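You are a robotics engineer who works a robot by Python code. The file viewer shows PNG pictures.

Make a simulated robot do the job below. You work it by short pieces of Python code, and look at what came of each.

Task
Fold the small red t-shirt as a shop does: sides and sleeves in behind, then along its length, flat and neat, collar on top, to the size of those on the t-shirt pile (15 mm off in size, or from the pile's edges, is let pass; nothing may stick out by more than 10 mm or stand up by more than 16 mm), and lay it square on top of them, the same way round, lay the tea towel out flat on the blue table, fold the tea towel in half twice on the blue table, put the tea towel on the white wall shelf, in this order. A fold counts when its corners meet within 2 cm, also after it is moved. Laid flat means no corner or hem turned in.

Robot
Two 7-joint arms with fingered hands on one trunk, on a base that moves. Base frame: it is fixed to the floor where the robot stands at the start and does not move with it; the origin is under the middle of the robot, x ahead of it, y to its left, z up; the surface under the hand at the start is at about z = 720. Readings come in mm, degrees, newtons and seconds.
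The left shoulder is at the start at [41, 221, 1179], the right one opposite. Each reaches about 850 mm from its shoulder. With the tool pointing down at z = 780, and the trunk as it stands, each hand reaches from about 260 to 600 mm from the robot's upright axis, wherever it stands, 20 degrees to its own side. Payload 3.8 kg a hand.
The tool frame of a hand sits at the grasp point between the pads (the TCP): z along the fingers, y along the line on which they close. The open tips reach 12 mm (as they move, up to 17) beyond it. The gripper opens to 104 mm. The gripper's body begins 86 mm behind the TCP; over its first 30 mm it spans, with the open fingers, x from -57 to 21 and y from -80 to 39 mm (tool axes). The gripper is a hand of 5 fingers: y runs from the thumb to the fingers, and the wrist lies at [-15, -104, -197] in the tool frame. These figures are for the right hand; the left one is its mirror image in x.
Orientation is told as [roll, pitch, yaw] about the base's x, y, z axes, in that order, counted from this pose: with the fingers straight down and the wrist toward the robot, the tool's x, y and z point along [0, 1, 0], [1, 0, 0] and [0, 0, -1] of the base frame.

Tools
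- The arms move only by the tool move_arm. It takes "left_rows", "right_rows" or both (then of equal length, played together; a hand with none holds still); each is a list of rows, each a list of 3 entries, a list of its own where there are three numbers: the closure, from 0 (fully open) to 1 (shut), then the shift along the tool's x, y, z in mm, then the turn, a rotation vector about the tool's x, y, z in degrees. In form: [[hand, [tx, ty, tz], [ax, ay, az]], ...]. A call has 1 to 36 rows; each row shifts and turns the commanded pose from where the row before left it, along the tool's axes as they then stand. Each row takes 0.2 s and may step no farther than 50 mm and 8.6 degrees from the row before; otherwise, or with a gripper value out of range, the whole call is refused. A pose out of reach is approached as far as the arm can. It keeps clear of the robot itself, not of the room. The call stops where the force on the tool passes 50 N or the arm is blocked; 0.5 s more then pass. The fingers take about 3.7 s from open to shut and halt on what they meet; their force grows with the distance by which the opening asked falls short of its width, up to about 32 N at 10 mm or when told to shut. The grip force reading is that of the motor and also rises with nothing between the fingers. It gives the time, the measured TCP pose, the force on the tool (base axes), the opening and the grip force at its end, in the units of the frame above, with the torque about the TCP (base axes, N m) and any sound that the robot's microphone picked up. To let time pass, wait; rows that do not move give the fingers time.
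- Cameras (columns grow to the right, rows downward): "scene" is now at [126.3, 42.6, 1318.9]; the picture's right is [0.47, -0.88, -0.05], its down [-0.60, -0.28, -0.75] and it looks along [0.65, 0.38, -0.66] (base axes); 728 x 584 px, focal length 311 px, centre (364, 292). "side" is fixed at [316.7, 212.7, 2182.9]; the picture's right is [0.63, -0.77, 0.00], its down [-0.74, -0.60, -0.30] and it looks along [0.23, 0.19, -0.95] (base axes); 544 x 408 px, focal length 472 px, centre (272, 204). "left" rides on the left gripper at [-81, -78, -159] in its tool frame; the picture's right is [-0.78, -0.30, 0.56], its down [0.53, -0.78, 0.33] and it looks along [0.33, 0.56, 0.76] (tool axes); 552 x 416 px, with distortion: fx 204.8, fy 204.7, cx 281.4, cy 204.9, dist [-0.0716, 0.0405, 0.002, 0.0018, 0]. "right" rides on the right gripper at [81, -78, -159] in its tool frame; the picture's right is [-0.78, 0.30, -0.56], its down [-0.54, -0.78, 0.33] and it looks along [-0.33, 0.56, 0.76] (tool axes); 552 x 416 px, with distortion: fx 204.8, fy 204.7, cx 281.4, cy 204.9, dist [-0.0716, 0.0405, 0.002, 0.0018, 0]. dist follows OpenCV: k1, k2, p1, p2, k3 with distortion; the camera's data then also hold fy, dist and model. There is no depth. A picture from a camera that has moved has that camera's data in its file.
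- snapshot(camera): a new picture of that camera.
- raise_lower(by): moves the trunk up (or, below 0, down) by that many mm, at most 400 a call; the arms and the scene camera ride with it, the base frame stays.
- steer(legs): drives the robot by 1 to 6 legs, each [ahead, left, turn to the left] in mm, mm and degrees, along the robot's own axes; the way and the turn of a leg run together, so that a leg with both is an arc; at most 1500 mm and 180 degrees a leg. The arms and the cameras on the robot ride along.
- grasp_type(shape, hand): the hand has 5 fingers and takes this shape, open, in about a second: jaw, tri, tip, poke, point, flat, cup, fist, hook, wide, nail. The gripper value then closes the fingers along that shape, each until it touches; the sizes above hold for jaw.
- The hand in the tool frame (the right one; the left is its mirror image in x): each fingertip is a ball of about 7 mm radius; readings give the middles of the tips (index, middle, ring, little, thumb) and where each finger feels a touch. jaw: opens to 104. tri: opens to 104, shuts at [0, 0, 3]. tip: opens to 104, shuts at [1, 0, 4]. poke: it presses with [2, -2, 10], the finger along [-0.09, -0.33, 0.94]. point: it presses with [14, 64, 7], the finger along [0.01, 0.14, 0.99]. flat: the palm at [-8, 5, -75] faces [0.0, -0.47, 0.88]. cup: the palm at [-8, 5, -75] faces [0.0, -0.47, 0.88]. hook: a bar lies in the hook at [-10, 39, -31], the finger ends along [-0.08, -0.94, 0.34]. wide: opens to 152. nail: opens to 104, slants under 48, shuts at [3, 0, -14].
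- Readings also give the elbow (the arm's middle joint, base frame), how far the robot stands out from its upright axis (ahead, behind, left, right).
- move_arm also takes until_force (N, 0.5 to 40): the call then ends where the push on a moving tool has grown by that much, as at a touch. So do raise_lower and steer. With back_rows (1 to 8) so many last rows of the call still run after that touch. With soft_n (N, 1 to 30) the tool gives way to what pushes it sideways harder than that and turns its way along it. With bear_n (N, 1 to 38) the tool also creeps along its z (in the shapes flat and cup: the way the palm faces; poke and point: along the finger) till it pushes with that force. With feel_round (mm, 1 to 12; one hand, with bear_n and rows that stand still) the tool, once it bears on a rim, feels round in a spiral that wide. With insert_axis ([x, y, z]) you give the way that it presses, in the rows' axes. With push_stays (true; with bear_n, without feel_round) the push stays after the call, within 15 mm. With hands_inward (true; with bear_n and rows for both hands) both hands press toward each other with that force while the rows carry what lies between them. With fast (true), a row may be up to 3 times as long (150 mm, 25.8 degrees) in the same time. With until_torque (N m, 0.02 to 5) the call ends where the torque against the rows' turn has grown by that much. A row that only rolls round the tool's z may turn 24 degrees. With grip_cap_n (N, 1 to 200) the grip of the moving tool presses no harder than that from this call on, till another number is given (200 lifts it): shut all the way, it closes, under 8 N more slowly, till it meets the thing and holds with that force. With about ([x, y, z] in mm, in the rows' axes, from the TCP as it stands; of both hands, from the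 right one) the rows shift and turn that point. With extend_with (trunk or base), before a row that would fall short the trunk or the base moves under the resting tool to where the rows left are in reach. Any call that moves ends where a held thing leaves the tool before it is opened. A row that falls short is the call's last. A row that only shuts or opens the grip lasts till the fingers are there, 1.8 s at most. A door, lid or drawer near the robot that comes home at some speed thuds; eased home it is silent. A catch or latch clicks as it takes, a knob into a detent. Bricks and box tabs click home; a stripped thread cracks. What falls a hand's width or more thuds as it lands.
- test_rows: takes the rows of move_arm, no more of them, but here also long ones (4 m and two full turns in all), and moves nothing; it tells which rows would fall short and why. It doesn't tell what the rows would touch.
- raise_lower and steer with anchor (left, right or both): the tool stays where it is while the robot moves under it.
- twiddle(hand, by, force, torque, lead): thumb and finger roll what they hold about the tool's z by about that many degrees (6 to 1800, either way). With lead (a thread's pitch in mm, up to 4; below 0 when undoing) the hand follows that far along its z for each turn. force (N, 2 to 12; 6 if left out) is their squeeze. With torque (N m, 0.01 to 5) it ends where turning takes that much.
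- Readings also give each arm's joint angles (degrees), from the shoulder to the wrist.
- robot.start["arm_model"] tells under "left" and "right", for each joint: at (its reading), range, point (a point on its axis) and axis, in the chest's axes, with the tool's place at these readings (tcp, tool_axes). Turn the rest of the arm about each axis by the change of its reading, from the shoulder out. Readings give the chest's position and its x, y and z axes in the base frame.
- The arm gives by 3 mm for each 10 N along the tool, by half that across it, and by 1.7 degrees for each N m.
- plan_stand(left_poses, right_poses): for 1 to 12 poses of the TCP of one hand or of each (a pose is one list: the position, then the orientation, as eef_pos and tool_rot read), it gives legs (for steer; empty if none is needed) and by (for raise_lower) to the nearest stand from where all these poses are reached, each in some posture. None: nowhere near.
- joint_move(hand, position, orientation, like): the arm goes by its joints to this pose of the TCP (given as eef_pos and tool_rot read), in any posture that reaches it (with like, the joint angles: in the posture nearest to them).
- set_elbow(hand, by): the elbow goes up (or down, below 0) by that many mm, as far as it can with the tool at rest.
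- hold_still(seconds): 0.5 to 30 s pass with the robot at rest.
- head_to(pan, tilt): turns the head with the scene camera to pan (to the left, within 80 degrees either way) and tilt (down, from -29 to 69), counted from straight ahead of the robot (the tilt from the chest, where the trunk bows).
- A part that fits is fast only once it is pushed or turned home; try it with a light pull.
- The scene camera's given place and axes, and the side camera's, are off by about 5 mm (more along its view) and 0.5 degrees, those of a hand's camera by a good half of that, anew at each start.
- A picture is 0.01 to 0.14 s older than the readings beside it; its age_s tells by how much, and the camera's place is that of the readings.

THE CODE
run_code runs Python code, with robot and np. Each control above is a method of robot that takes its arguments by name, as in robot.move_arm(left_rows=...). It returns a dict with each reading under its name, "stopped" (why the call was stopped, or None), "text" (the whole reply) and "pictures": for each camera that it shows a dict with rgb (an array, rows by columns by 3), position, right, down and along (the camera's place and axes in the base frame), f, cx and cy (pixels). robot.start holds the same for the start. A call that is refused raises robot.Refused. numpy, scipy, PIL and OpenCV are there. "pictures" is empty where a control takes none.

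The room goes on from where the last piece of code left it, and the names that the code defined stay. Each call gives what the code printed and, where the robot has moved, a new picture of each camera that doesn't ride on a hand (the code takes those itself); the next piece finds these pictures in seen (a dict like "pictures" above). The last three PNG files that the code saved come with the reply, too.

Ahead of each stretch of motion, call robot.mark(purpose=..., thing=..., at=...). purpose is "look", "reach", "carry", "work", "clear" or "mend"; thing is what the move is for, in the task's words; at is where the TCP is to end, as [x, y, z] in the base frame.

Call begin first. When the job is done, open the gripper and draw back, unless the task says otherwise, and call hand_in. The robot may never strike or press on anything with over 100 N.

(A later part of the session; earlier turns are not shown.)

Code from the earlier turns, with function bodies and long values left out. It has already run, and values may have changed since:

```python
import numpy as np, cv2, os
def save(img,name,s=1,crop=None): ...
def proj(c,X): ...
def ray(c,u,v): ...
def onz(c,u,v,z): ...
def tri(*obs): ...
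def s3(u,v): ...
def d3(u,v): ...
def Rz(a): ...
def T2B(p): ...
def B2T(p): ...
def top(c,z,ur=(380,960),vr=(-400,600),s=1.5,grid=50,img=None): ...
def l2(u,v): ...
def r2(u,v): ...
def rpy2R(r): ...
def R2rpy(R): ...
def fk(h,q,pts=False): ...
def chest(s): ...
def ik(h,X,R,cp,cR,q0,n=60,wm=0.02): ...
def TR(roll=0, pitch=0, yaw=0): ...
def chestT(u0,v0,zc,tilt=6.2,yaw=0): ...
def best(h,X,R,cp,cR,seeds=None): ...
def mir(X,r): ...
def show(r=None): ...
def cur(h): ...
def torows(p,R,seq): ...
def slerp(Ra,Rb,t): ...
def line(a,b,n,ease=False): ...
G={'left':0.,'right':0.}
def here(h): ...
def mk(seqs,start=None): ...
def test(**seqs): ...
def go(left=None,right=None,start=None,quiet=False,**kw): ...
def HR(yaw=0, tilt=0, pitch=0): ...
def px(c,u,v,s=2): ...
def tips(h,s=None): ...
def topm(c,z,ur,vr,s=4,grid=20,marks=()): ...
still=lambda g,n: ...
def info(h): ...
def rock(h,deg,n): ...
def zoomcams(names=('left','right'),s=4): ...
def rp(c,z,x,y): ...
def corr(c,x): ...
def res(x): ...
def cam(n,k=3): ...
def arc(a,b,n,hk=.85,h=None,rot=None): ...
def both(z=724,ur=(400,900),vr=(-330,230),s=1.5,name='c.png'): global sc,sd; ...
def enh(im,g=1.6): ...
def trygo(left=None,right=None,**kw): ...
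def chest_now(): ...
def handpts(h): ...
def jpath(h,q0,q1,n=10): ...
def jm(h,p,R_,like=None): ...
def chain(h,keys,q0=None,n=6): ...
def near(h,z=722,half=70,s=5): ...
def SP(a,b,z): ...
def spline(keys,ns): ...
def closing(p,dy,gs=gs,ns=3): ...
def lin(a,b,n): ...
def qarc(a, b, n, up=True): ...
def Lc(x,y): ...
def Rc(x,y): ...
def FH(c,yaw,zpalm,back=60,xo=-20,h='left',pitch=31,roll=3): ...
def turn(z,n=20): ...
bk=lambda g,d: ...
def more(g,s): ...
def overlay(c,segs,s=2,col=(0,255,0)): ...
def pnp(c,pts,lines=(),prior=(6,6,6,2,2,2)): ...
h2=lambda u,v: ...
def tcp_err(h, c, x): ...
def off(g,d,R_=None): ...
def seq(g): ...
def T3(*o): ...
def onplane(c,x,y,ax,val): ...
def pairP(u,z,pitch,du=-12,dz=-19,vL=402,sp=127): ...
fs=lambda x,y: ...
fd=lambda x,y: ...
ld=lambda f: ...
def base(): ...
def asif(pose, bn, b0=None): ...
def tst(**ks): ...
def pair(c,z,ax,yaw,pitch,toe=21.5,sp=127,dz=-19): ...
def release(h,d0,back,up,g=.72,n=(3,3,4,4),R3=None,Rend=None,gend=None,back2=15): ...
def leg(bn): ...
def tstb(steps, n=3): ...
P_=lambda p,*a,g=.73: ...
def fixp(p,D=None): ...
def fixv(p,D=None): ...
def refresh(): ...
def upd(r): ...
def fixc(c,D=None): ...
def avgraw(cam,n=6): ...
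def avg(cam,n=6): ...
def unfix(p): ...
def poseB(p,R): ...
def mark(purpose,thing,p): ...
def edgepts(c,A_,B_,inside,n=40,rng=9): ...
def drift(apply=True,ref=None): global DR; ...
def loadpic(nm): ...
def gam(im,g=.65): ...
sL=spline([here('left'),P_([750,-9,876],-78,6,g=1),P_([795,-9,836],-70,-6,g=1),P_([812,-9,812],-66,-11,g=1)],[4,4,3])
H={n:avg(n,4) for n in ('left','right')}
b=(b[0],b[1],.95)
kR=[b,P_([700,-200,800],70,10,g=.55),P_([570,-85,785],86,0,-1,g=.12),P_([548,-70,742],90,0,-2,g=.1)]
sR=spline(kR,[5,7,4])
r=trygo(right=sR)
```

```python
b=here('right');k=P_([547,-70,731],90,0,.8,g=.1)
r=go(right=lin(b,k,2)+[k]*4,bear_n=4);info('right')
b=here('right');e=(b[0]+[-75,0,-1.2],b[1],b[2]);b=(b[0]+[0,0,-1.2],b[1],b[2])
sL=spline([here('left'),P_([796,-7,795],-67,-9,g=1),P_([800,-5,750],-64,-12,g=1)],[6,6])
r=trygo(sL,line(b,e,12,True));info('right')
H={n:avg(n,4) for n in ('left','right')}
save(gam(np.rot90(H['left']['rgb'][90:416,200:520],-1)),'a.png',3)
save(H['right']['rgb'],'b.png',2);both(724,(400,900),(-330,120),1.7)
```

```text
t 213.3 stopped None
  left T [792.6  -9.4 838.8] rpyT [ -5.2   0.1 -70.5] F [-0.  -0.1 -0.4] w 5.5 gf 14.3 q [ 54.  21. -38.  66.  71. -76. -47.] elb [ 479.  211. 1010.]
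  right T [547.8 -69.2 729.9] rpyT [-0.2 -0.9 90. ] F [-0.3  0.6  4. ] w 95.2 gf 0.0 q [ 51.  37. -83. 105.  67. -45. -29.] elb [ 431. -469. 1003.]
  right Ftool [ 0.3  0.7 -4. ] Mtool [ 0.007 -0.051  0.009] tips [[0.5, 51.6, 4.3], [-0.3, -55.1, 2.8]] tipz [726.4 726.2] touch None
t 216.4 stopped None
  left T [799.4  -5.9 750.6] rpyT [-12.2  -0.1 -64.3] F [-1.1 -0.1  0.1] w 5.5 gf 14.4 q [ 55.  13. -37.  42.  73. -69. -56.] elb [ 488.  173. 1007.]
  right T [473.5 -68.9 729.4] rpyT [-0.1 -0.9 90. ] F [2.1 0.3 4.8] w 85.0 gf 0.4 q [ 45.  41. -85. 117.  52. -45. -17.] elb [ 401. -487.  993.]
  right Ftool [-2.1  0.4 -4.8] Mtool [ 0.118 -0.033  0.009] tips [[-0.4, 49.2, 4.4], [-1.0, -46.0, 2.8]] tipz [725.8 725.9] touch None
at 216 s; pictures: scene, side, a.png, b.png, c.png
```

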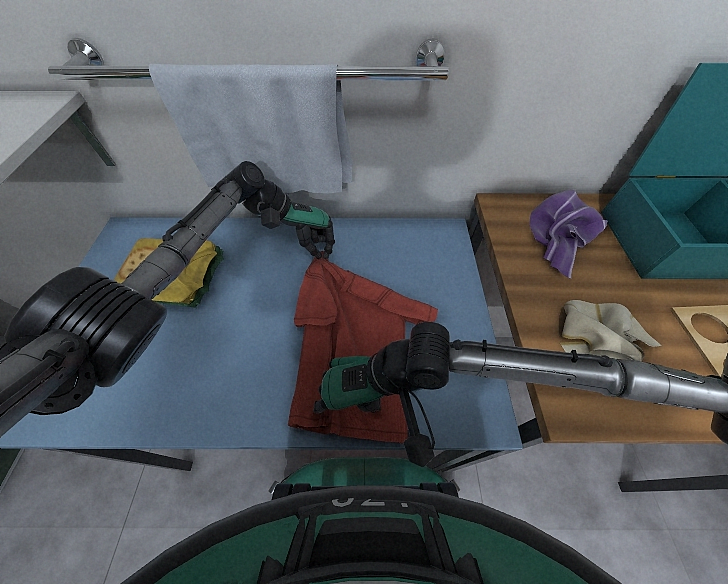

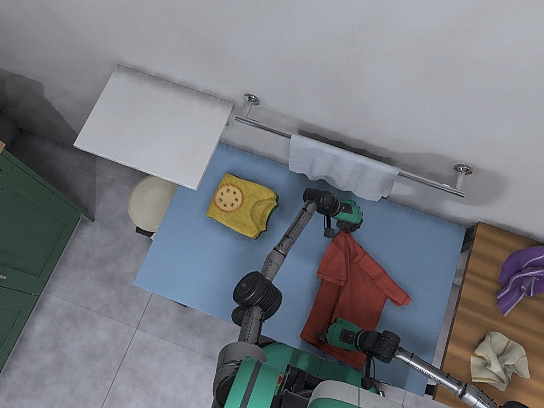

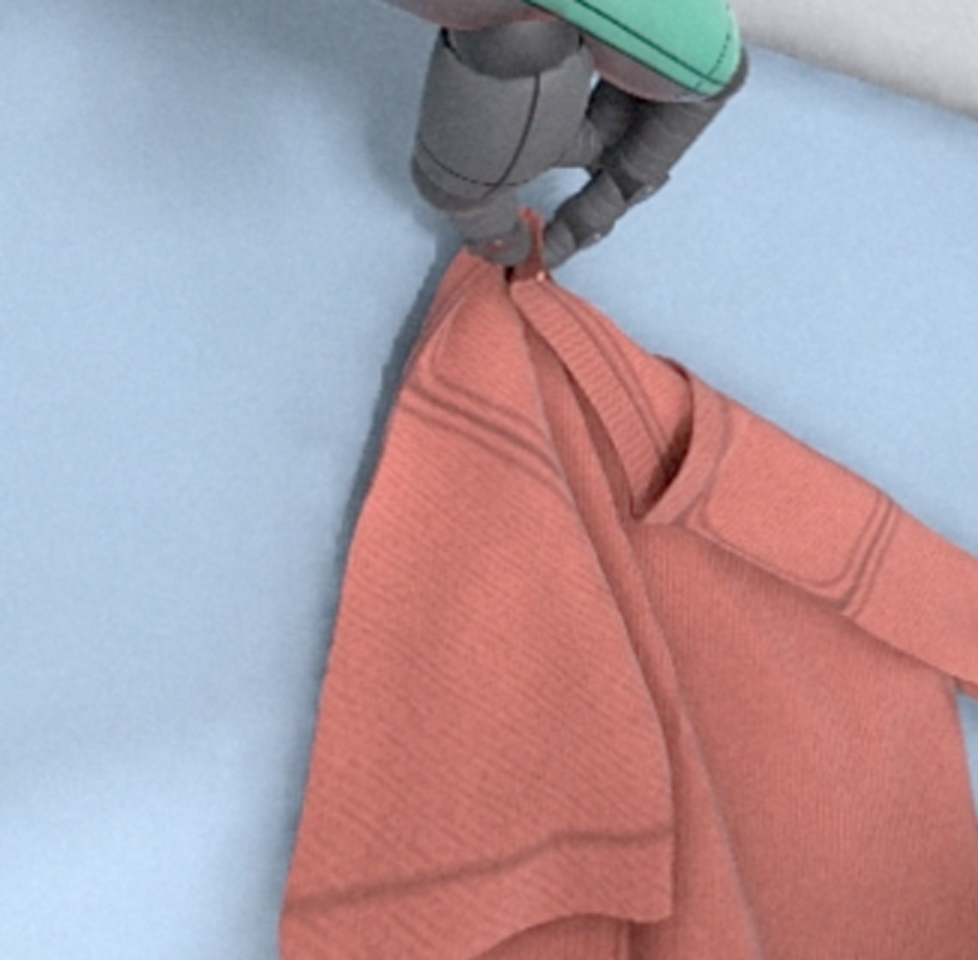

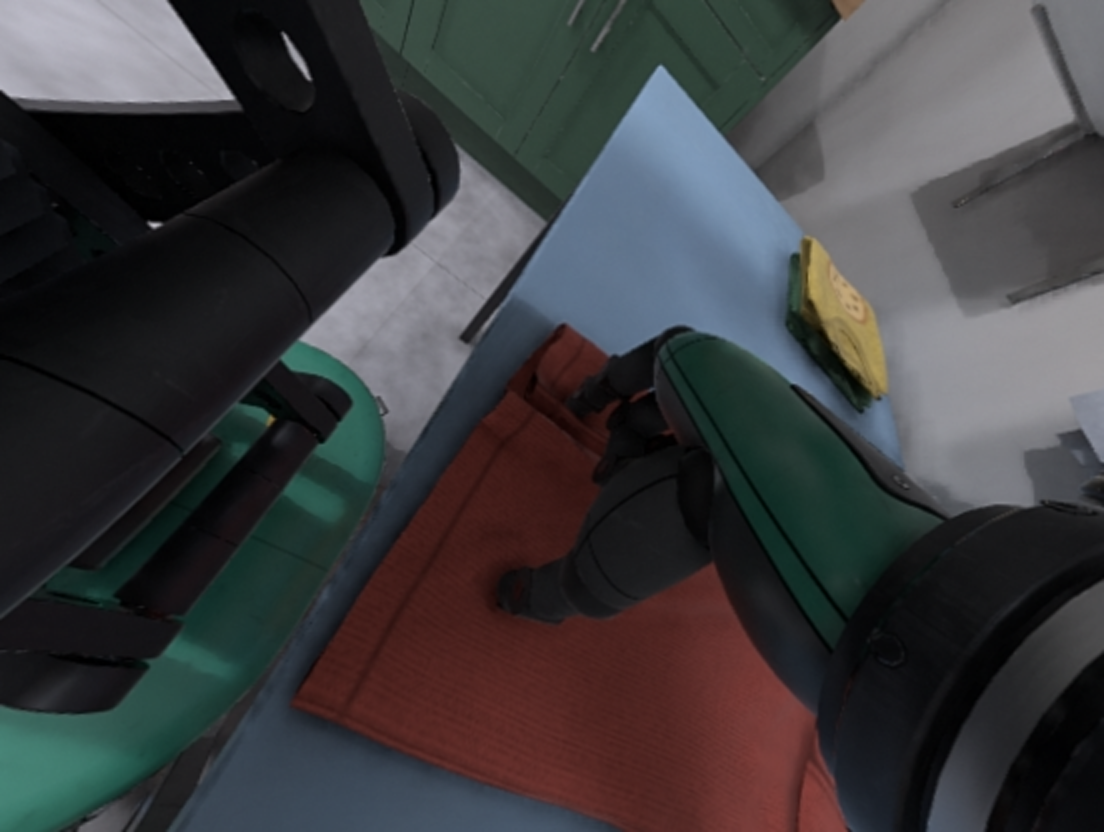

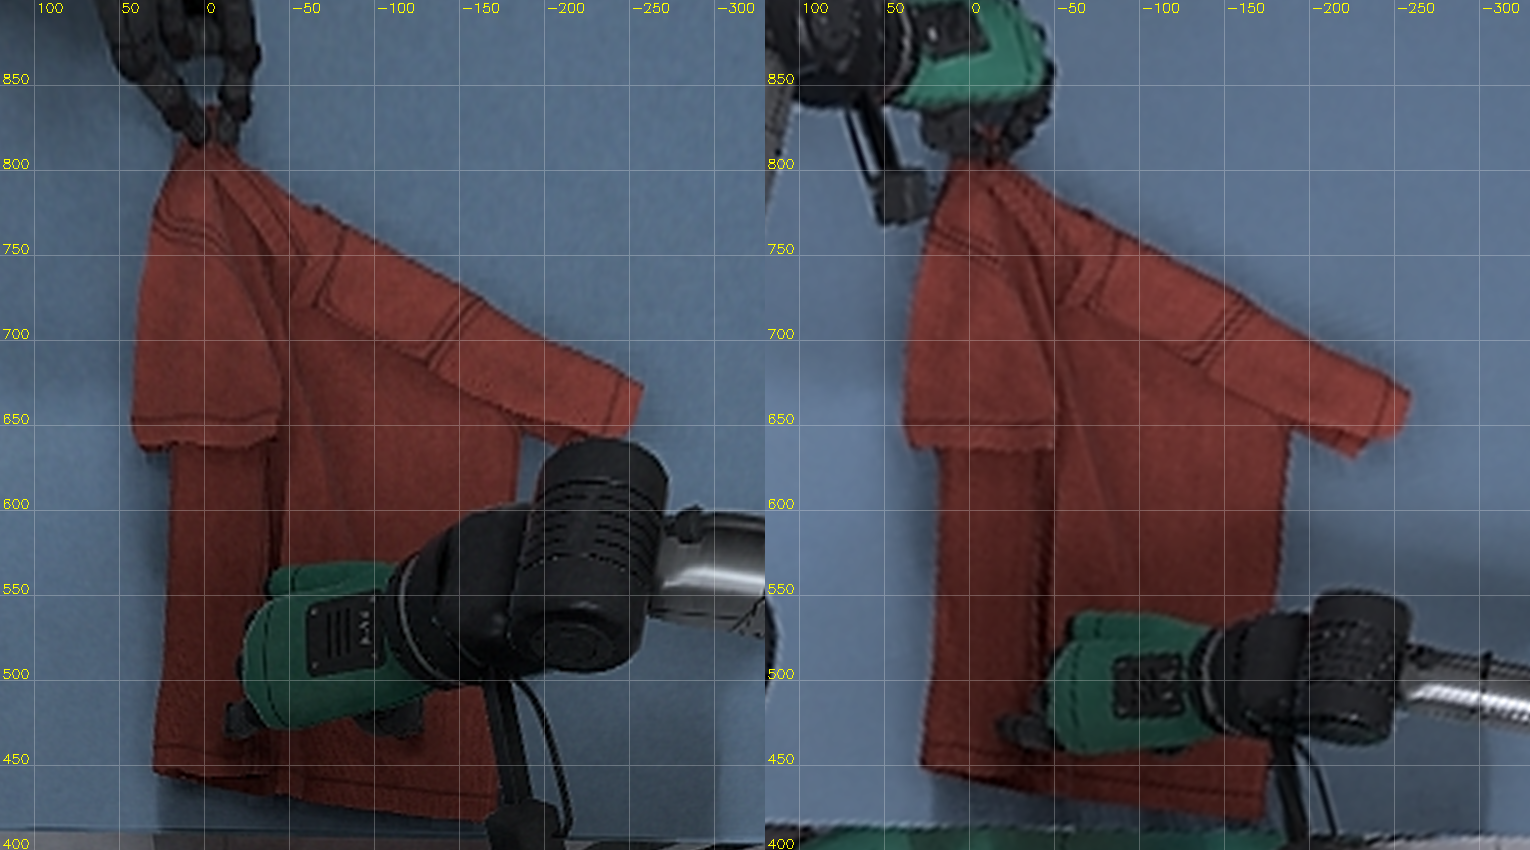

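```python
a=here('left');b=here('right')
kL=[a,(a[0]+[2,2,-5],a[1],1),(a[0]+[5,3,-5],a[1],.8),(a[0]+[12,5,4],a[1],.55),P_([795,20,810],-66,-6,g=.45),P_([640,60,810],-80,0,g=.25)]
kR=[b,(b[0]+[0,0,3],b[1],.1),(b[0]+[0,0,10],b[1],.1),(b[0]+[4,-5,35],b[1],.1),P_([540,-150,800],80,0,g=.1),P_([640,-190,800],68,0,g=.1)]
ns=[2,3,3,4,7]
r=trygo(spline(kL,ns),spline(kR,ns))
H={n:avg(n,4) for n in ('left','right')}
save(H['left']['rgb'],'a.png',2)
save(H['right']['rgb'],'b.png',2);both(724,(400,900),(-330,120),1.7)
```

```text
t 220.8 stopped None
  left T [640.1  60.5 809.6] rpyT [ -0.2  -0.2 -80. ] F [ 0.3 -0.1  0.1] w 79.6 gf 0.0 q [ 26.  47. -31. 106.  78. -72. -50.] elb [350. 328. 988.]
  right T [ 638.3 -190.8  797.1] rpyT [ 0.2  0.3 68.1] F [-0.5  0.4  0.1] w 92.0 gf 0.0 q [ 54.  54. -73. 109.  74. -46. -20.] elb [ 401. -537. 1056.]
at 221 s; pictures: scene, side, a.png, b.png, c.png
```

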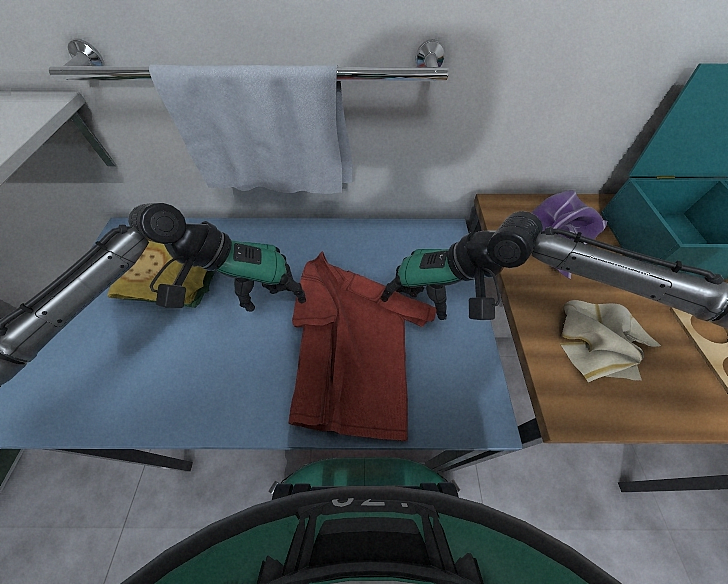

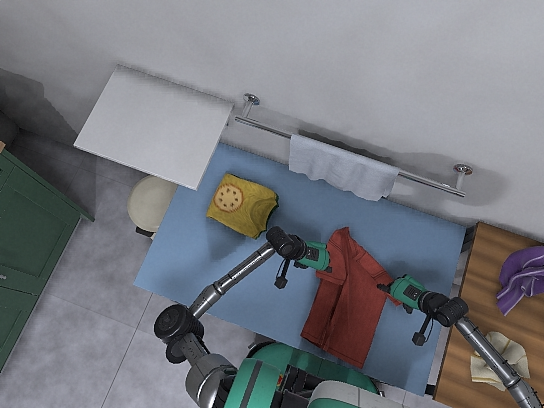

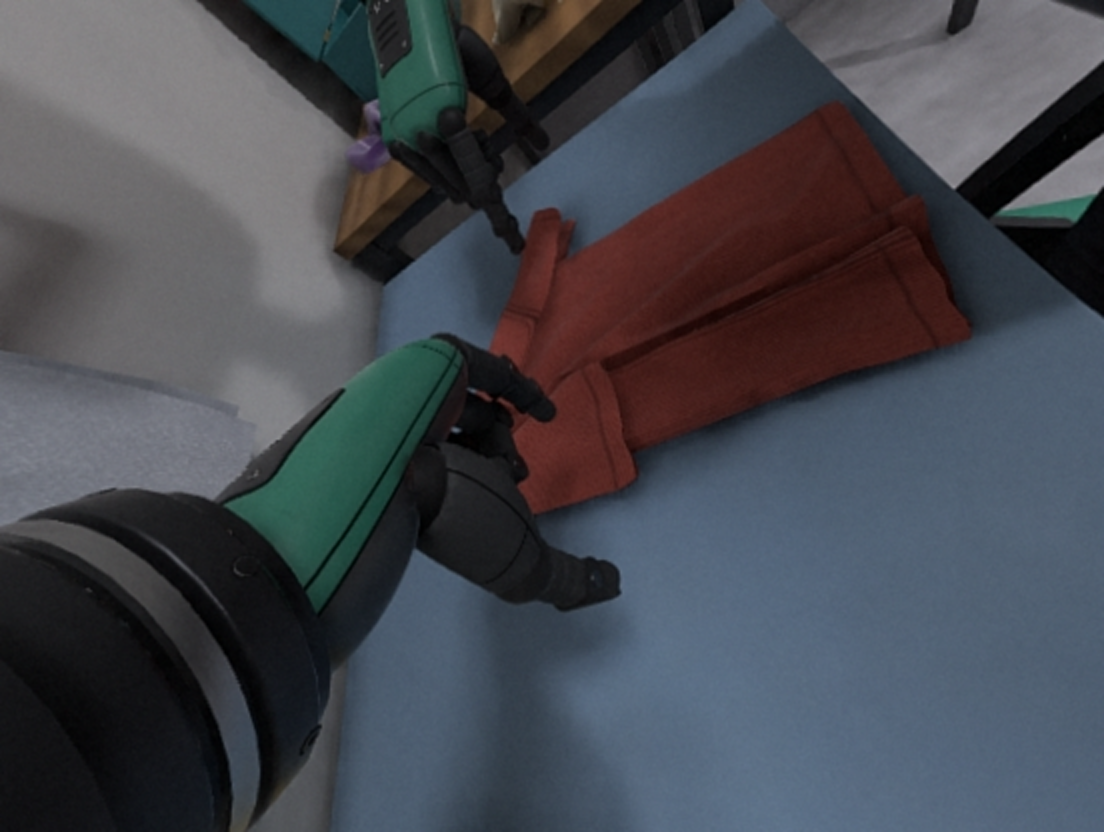

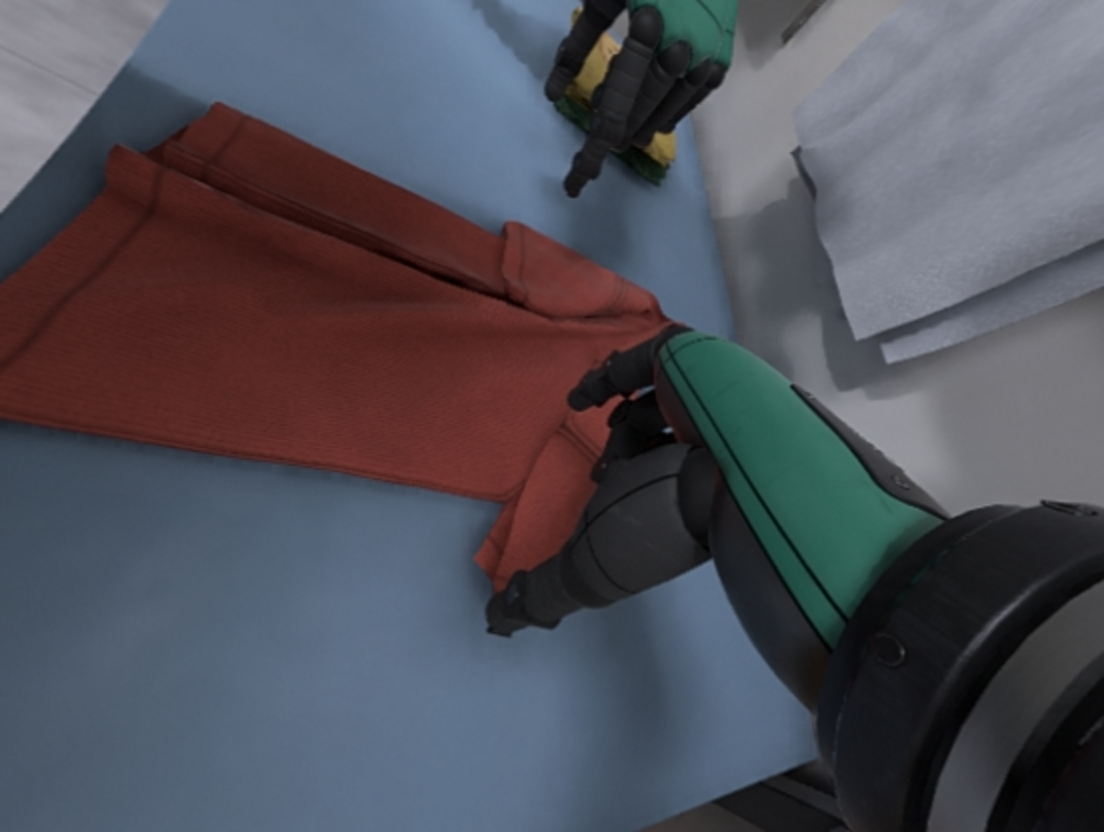

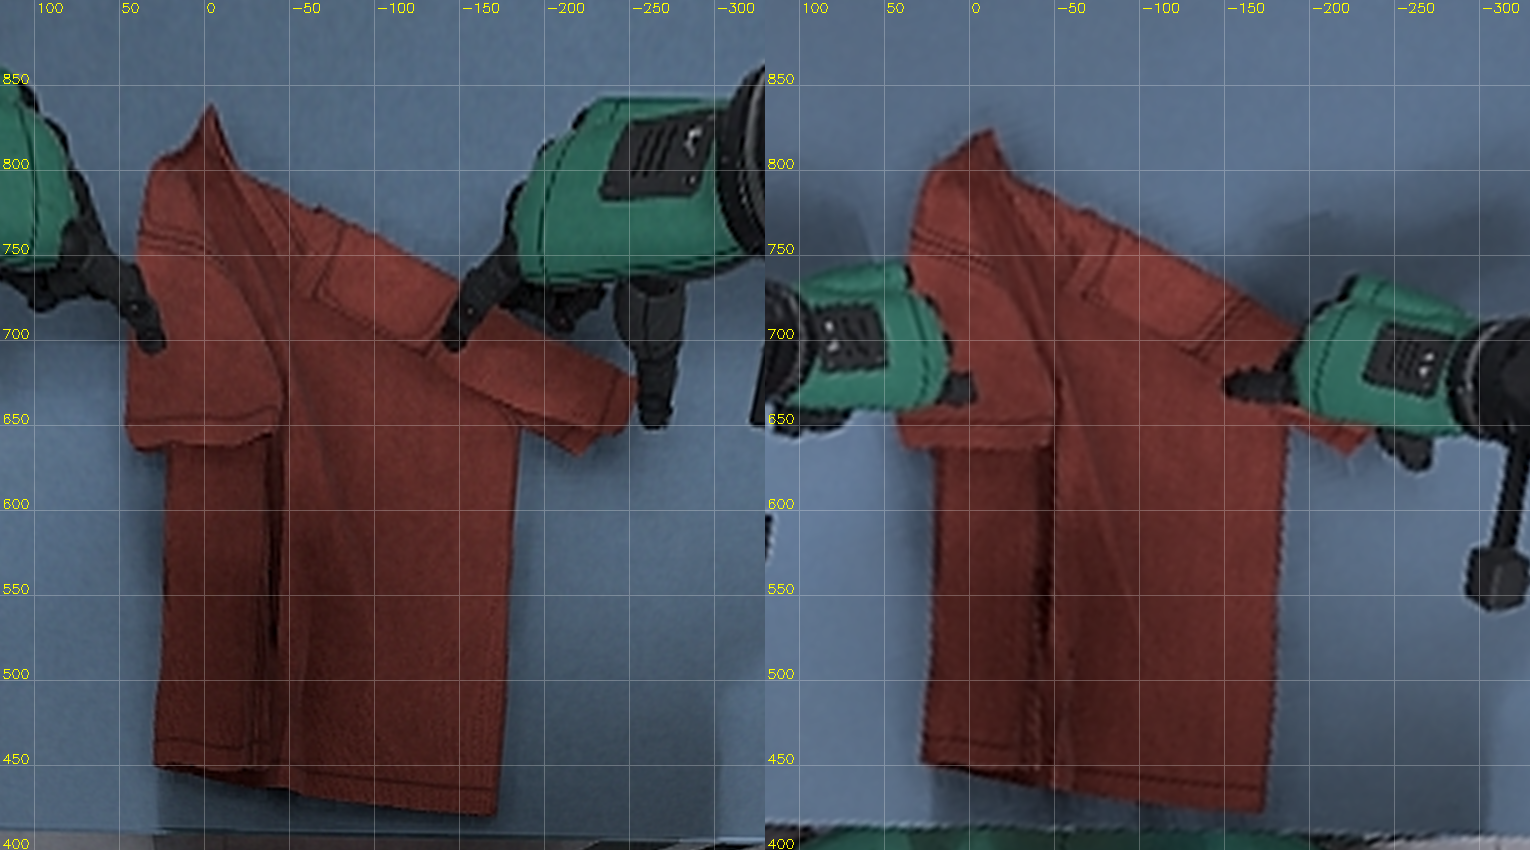

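```python
pL=P_([482,-46,738],-93,0,-2.5,g=.36)
pR=P_([708,-117,750],63,0,-1,g=.1)
r=trygo(spline([here('left'),P_([510,-25,785],-91,0,-1,g=.34),pL],[6,4]),spline([here('right'),P_([695,-130,780],64,0,g=.1),pR],[6,4]),quiet=True)
a=here('left');k=(a[0]+[0,0,-5],a[1],.36)
sp=[(k[0]+[0,-1.9*i,0],k[1],round(.36-.036*i,3)) for i in range(1,7)]
r=go(left=lin(a,k,1)+[k]*4+sp+[sp[-1]]*2,bear_n=5,push_stays=True);info('left')
H={n:avg(n,4) for n in ('left','right')}
save(H['left']['rgb'],'a.png',2)
save(np.hstack([enh(topm(H['right'],732,(630,830),(-260,20),3.2,20,marks=tips('right')[[0,4]]))]),'b.png');both(724,(400,900),(-330,120),1.7)
```

```text
t 226.4 stopped None
  left T [482.9 -60.3 737.8] rpyT [  0.4   1.8 -92.7] F [-0.2 -2.4 12.1] w 57.7 gf 17.3 q [ 13.  41. -48. 121.  54. -65. -42.] elb [304. 300. 949.]
  right T [ 708.3 -118.3  751.1] rpyT [-0.2  0.7 62.8] F [ 0.2  0.2 -0.1] w 92.0 gf 0.1 q [ 57.  33. -76.  86.  67. -45. -15.] elb [ 457. -452. 1021.]
  left Ftool [  0.    2.  -12.2] Mtool [-0.414  0.022 -0.024] tips [[-1.1, 38.3, 6.8], [-1.1, -28.3, 5.0]] tipz [729.8 733.7] touch None
at 227 s; pictures: scene, side, a.png, b.png, c.png
```

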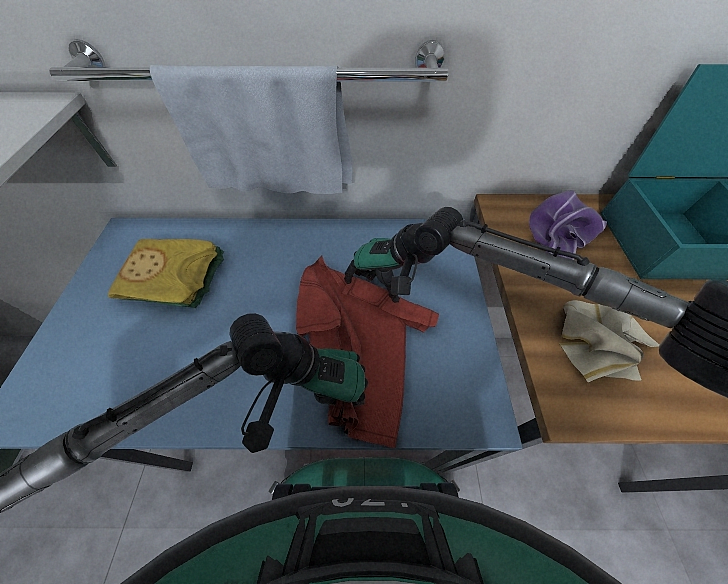

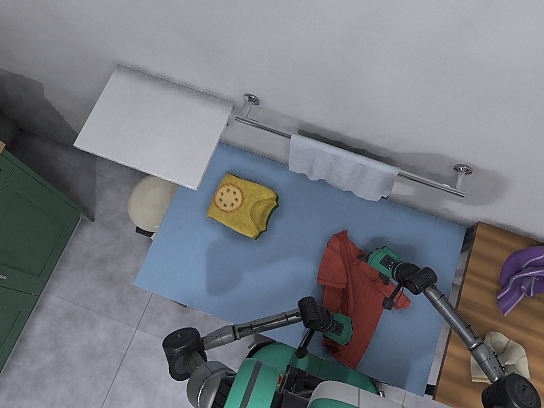

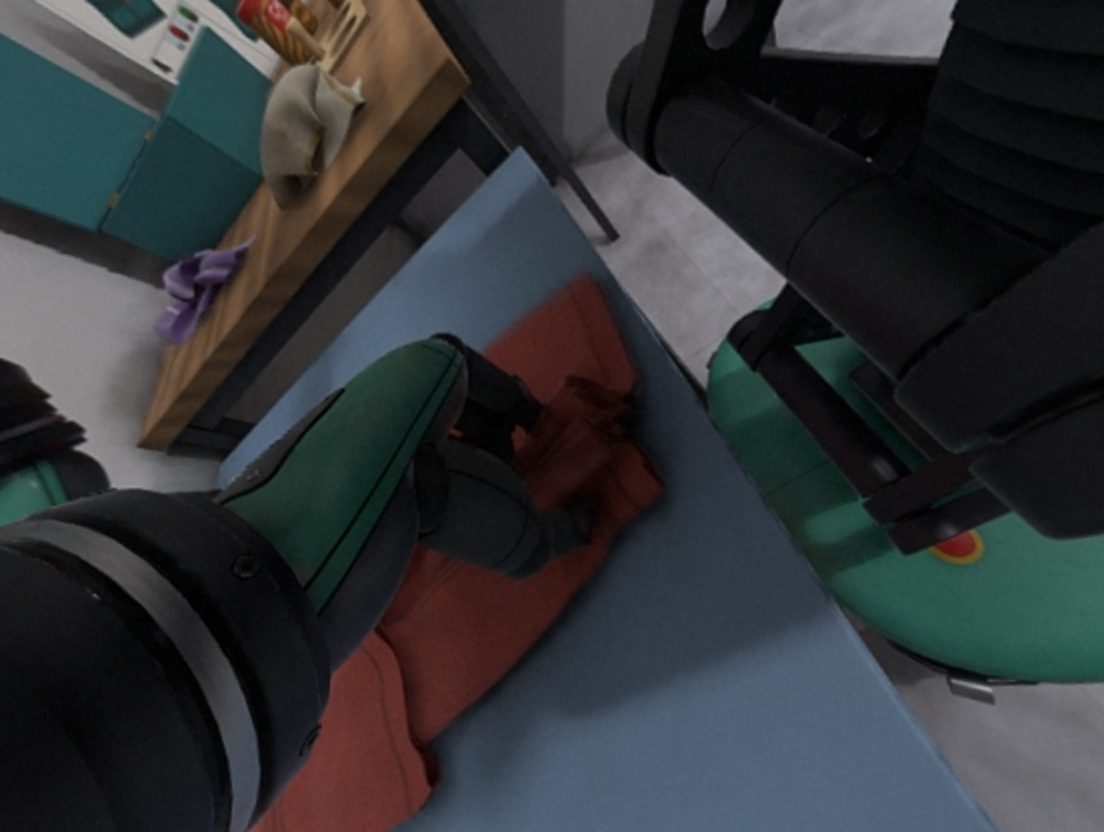

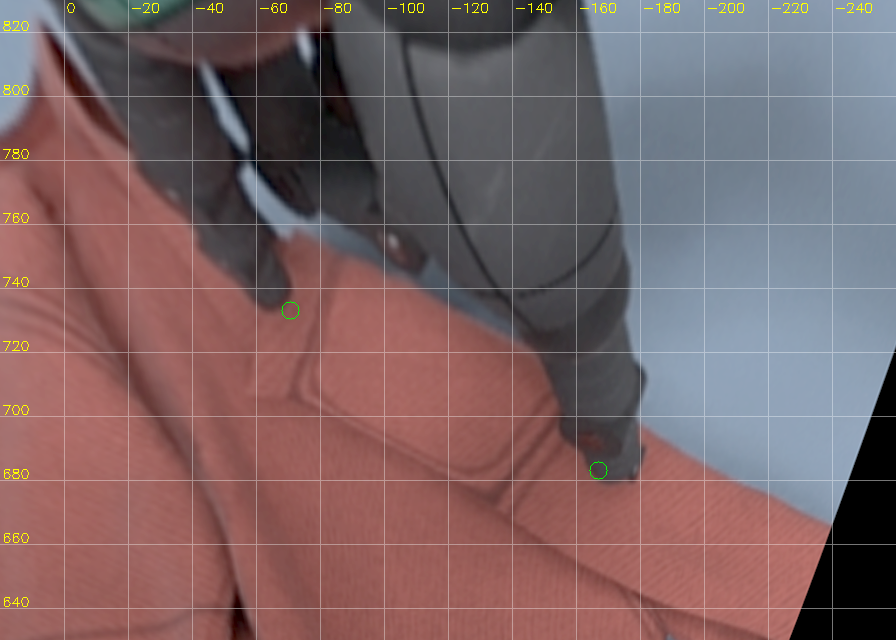

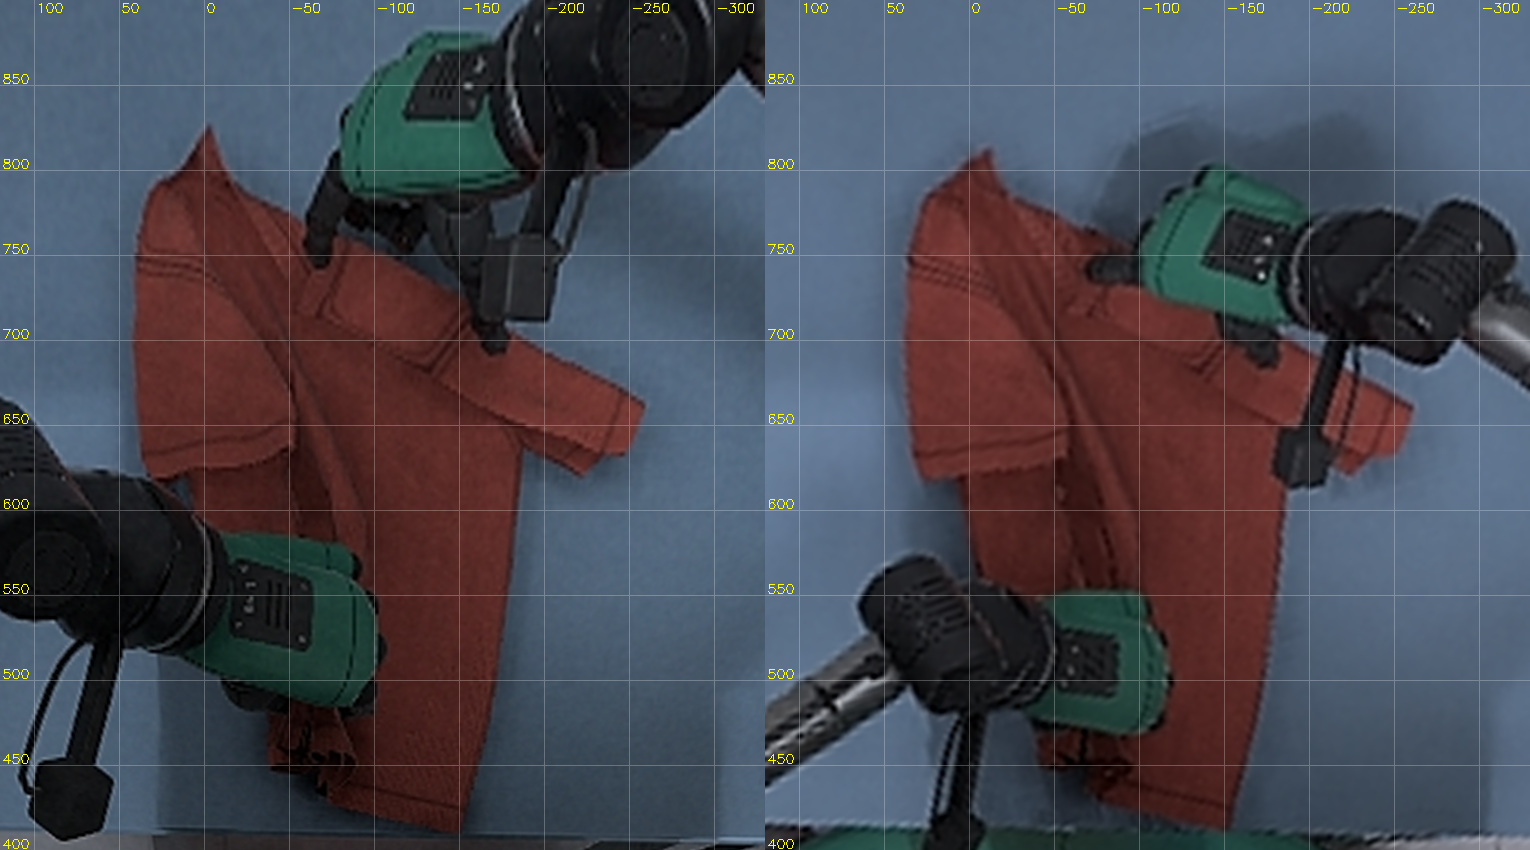

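```python
print(r['text'][:1500])
a=here('left')
r=go(left=[(a[0]+[0,0,6],a[1],.144),(a[0]+[0,0,18],a[1],.144),(a[0]+[0,0,32],a[1],.144),(a[0]+[0,0,40],a[1],.144)]);info('left')
print(r['left_fingertips'])
H={n:avg(n,4) for n in ('left','right')}
save(gam(H['left']['rgb']),'a.png',2);save(gam(H['right']['rgb']),'b.png',2);both(724,(400,900),(-330,120),1.7)
```

```text
time: 226.4
left_eef_pos: [480.3, 109.0, 737.8]
left_tool_rot: [0.4, 1.8, -72.9]
left_force: [0.6, -2.3, 12.1]
left_mean force: [0.16, 0.22, 4.97]
left_still pressing with: 5
left_moment: [-0.39, -0.14, 0.02]
left_grip_width: 57.7
left_grip_force: 17.3
left_shape: tip
left_fingertips: [[-1.1, 38.3, 6.8], [9.0, -4.0, -50.0], [25.6, -6.6, -57.9], [36.4, -8.5, -64.2], [-1.1, -28.3, 5.0]]
left_joint angles: [13.1, 40.9, -48.2, 121.3, 53.8, -64.7, -41.5]
left_elbow: [190.0, 388.1, 948.9]
right_eef_pos: [712.0, 130.6, 751.1]
right_tool_rot: [-0.2, 0.7, 82.6]
right_force: [0.1, 0.2, -0.1]
right_mean force: [-0.04, 0.27, -0.11]
right_moment: [-0.04, 0.01, 0.0]
right_grip_width: 92.0
right_grip_force: 0.1
right_shape: tip
right_fingertips: [[-0.2, 53.5, 4.5], [-8.7, -2.5, -47.3], [-24.3, -6.4, -55.7], [-37.1, -7.7, -62.2], [0.4, -55.0, 3.0]]
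right_joint angles: [57.0, 32.8, -75.5, 86.5, 67.1, -44.8, -15.4]
right_elbow: [588.2, -267.9, 1021.1]
left joints allow a turn about the tool's z of: [200.0, -90.0]
trunk travel left (down, up): [-255.0, 201.0]
robot x, y, heading: [238.0, -12.3, 19.3]
stands out: [560.0, 390.0, 470.0, 430.0]
chest position: [237.5, -15.1, 1184.1]
chest axes: [[0.9382, 0.3293, -0.1062], [-0.3311, 0.9436, 0.0002], [0.1003, 0.035, 0.9943]]
head pan, tilt: [-0.1, 49.9]
t 228.7 stopped None
  left T [482.3 -58.4 774.3] rpyT [  0.2   2.5 -92.7] F [ 0.3 -0.  -0.2] w 5.9 gf 0.2 q [ 15.  42. -47. 127.  55. -70. -37.] elb [312. 305. 954.]
  right T [ 708.6 -118.   750.7] rpyT [-0.2  0.7 62.8] F [-0.1  0.4 -0.1] w 92.0 gf 0.1 q [ 57.  33. -76.  86.  67. -45. -15.] elb [ 457. -452. 1021.]
  left Ftool [ 0.3 -0.   0.2] Mtool [-0.016 -0.015  0.001] tips [[-0.2, 14.9, 4.2], [0.7, -6.4, 2.4]] tipz [769.5 772.2] touch None
[[-0.2, 14.9, 4.2], [8.3, -4.3, -49.6], [24.5, -6.7, -56.4], [36.6, -8.5, -63.2], [0.7, -6.4, 2.4]]
at 229 s; pictures: scene, side, a.png, b.png, c.png
```

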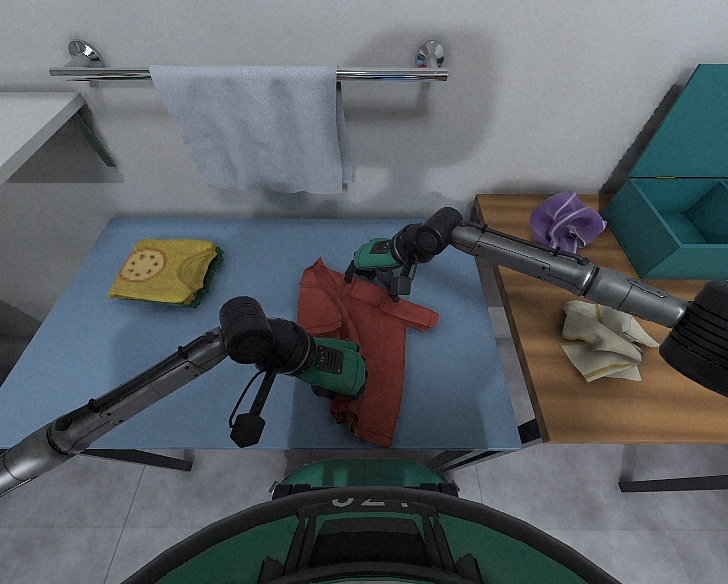

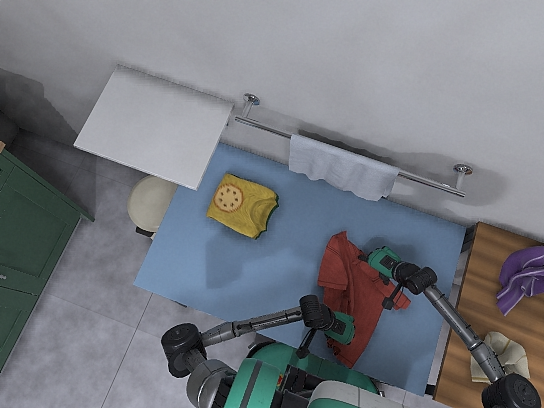

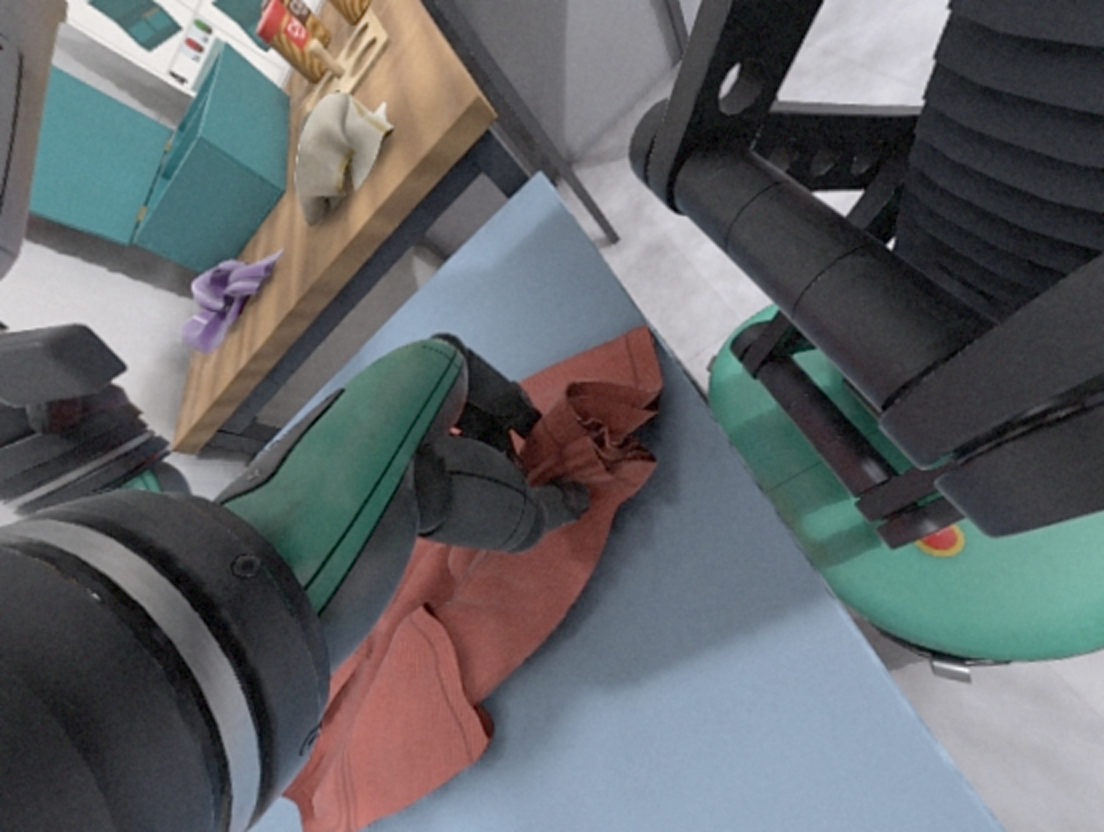

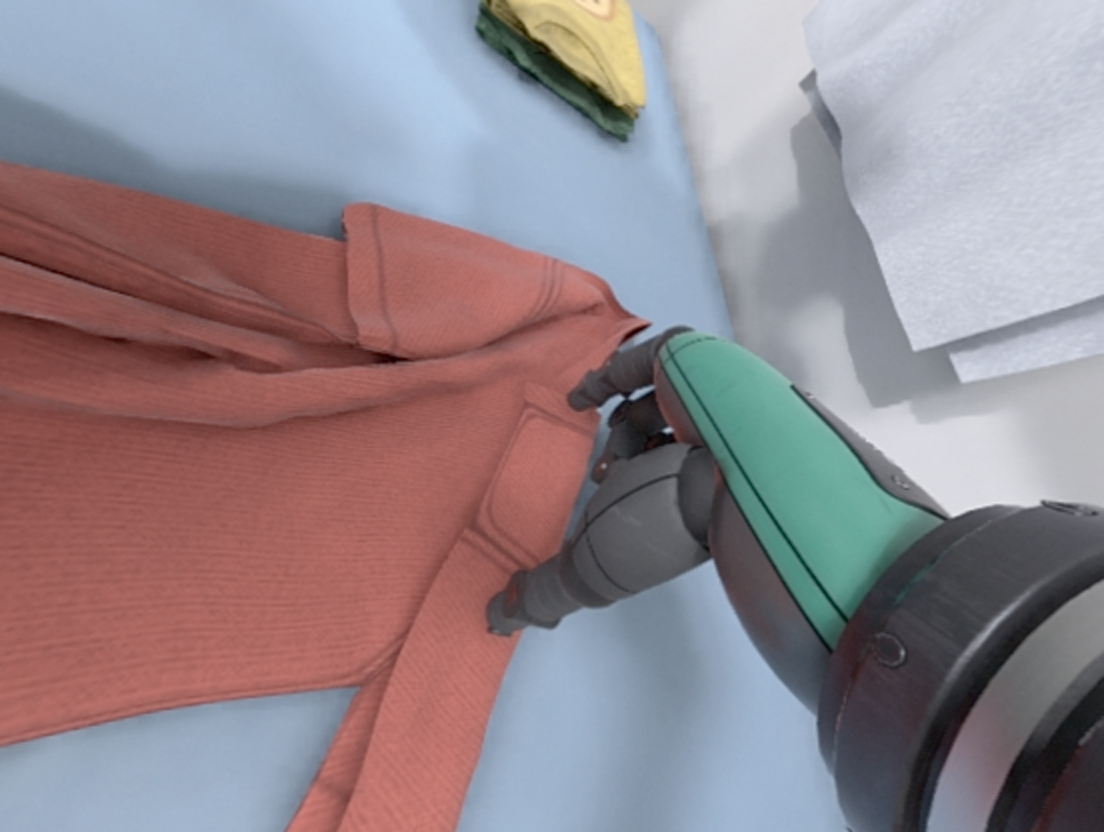

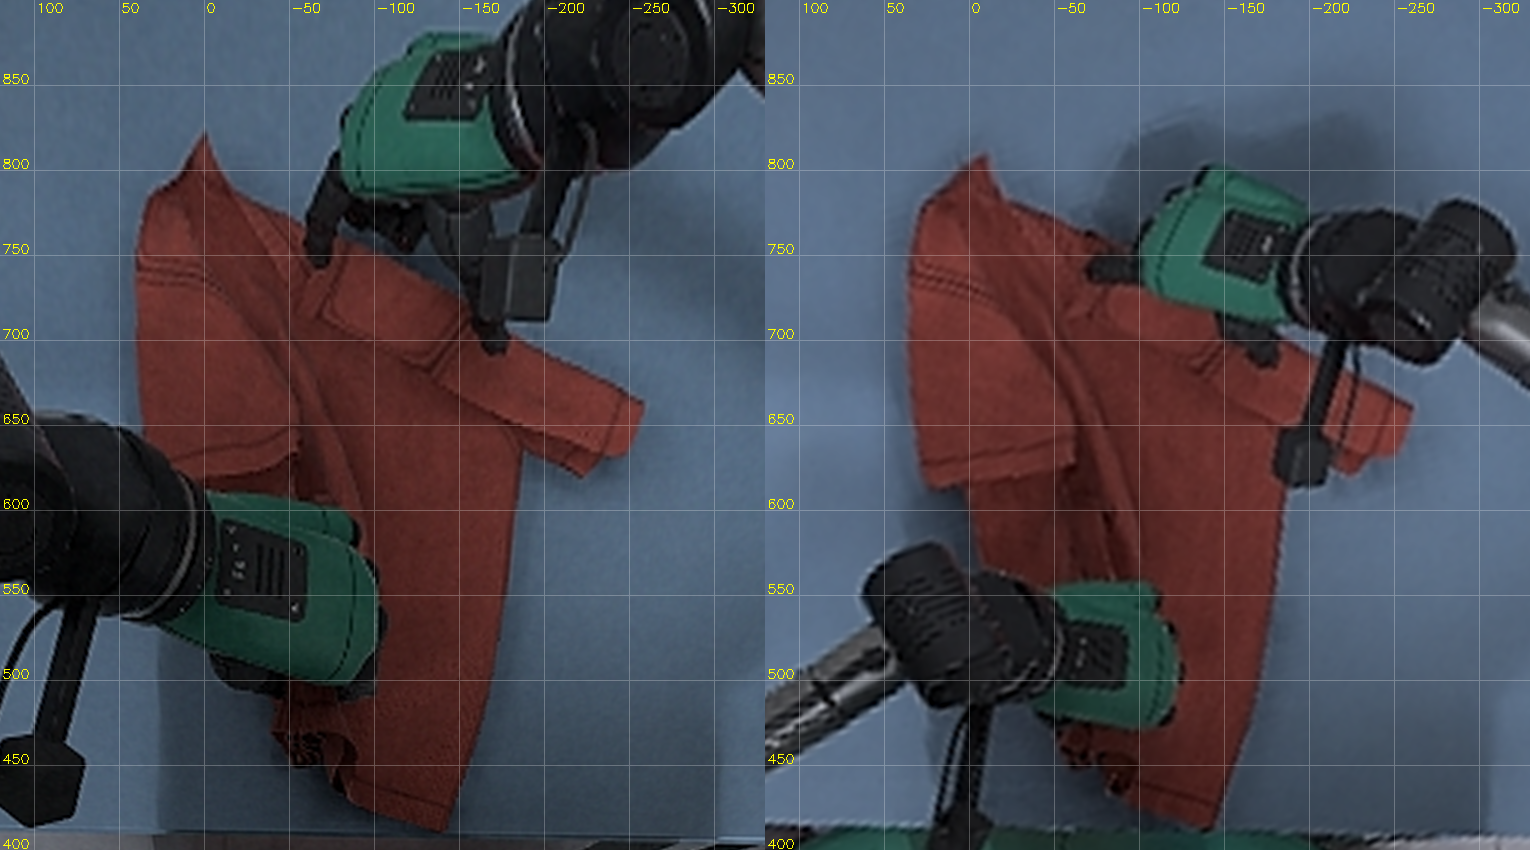

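```python
print(r['text'][:700])
print([s[2] for s in sp],G)
s_=robot.snapshot(camera='left');print(s_['text'][:600]);save(gam(s_['pictures']['left']['rgb']),'a.png',5,(200,150,380,320))
print(open('now.json').read()[:1500])
```

```text
time: 228.7
left_eef_pos: [479.1, 110.6, 774.3]
left_tool_rot: [0.2, 2.5, -72.9]
left_force: [0.3, 0.1, -0.2]
left_moment: [-0.02, 0.01, 0.0]
left_grip_width: 5.9
left_grip_force: 0.2
left_shape: tip
left_fingertips: [[-0.2, 14.9, 4.2], [8.3, -4.3, -49.6], [24.5, -6.7, -56.4], [36.6, -8.5, -63.2], [0.7, -6.4, 2.4]]
left_joint angles: [15.1, 42.0, -46.7, 126.8, 54.9, -69.8, -37.1]
left_elbow: [196.1, 394.9, 954.0]
right_eef_pos: [712.2, 131.0, 750.7]
right_tool_rot: [-0.2, 0.7, 82.6]
right_force: [-0.2, 0.4, -0.1]
right_moment: [-0.06, -0.03, -0.02]
right_grip_width: 92.0
right_grip_force: 0.1
right_shape: tip
right_fingertips: [[-0.2, 53.5, 4.5], [-8.7, -2.5, -47.3], [-24.3, -6.4, -55.7], [-
[0.324, 0.288, 0.252, 0.216, 0.18, 0.144] {'left': 0.144, 'right': 0.1}
taken
{"scene": "pics/1063_scene", "side": "pics/1063_side"}
at 229 s; pictures: a.png
```

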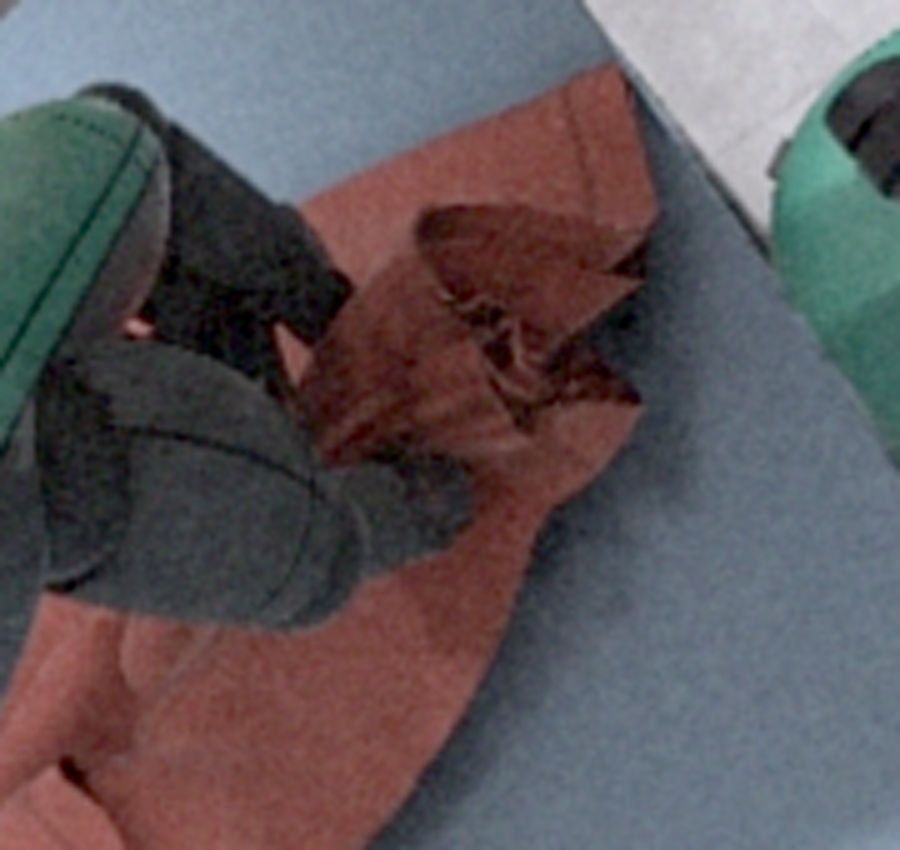

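```python
mark('mend','small red t-shirt: bunched hem',[482,-30,800])
a=here('left')
r=go(left=[(a[0]+[0,4,-6],a[1],0),(a[0]+[0,8,-10],a[1],0),(a[0]+[0,10,-10],a[1],0),(a[0]+[0,12,-6],a[1],0),(a[0]+[0,14,0],a[1],0),(a[0]+[0,16,8],a[1],0),(a[0]+[0,18,16],a[1],0),(a[0]+[0,20,24],a[1],0)]);info('left')
H={n:avg(n,4) for n in ('left','right')}
save(gam(H['left']['rgb']),'a.png',2);both(724,(400,900),(-330,120),1.7)
```

```text
t 230.9 stopped None
  left T [483.1 -38.7 797.5] rpyT [  0.3   2.5 -92.7] F [ 0.1 -0.1 -0.3] w 97.5 gf 0.1 q [ 15.  46. -43. 131.  59. -71. -37.] elb [311. 323. 970.]
  right T [ 708.6 -118.   750.6] rpyT [-0.2  0.7 62.8] F [ 0.1  0.4 -0.1] w 92.0 gf 0.1 q [ 57.  33. -76.  86.  67. -45. -15.] elb [ 457. -452. 1021.]
  left Ftool [0.1 0.1 0.3] Mtool [-0.016 -0.014  0.021] tips [[-0.1, 59.2, 1.5], [-1.0, -60.2, 0.8]] tipz [793.4 799.3] touch None
at 233 s; pictures: scene, side, a.png, c.png
```

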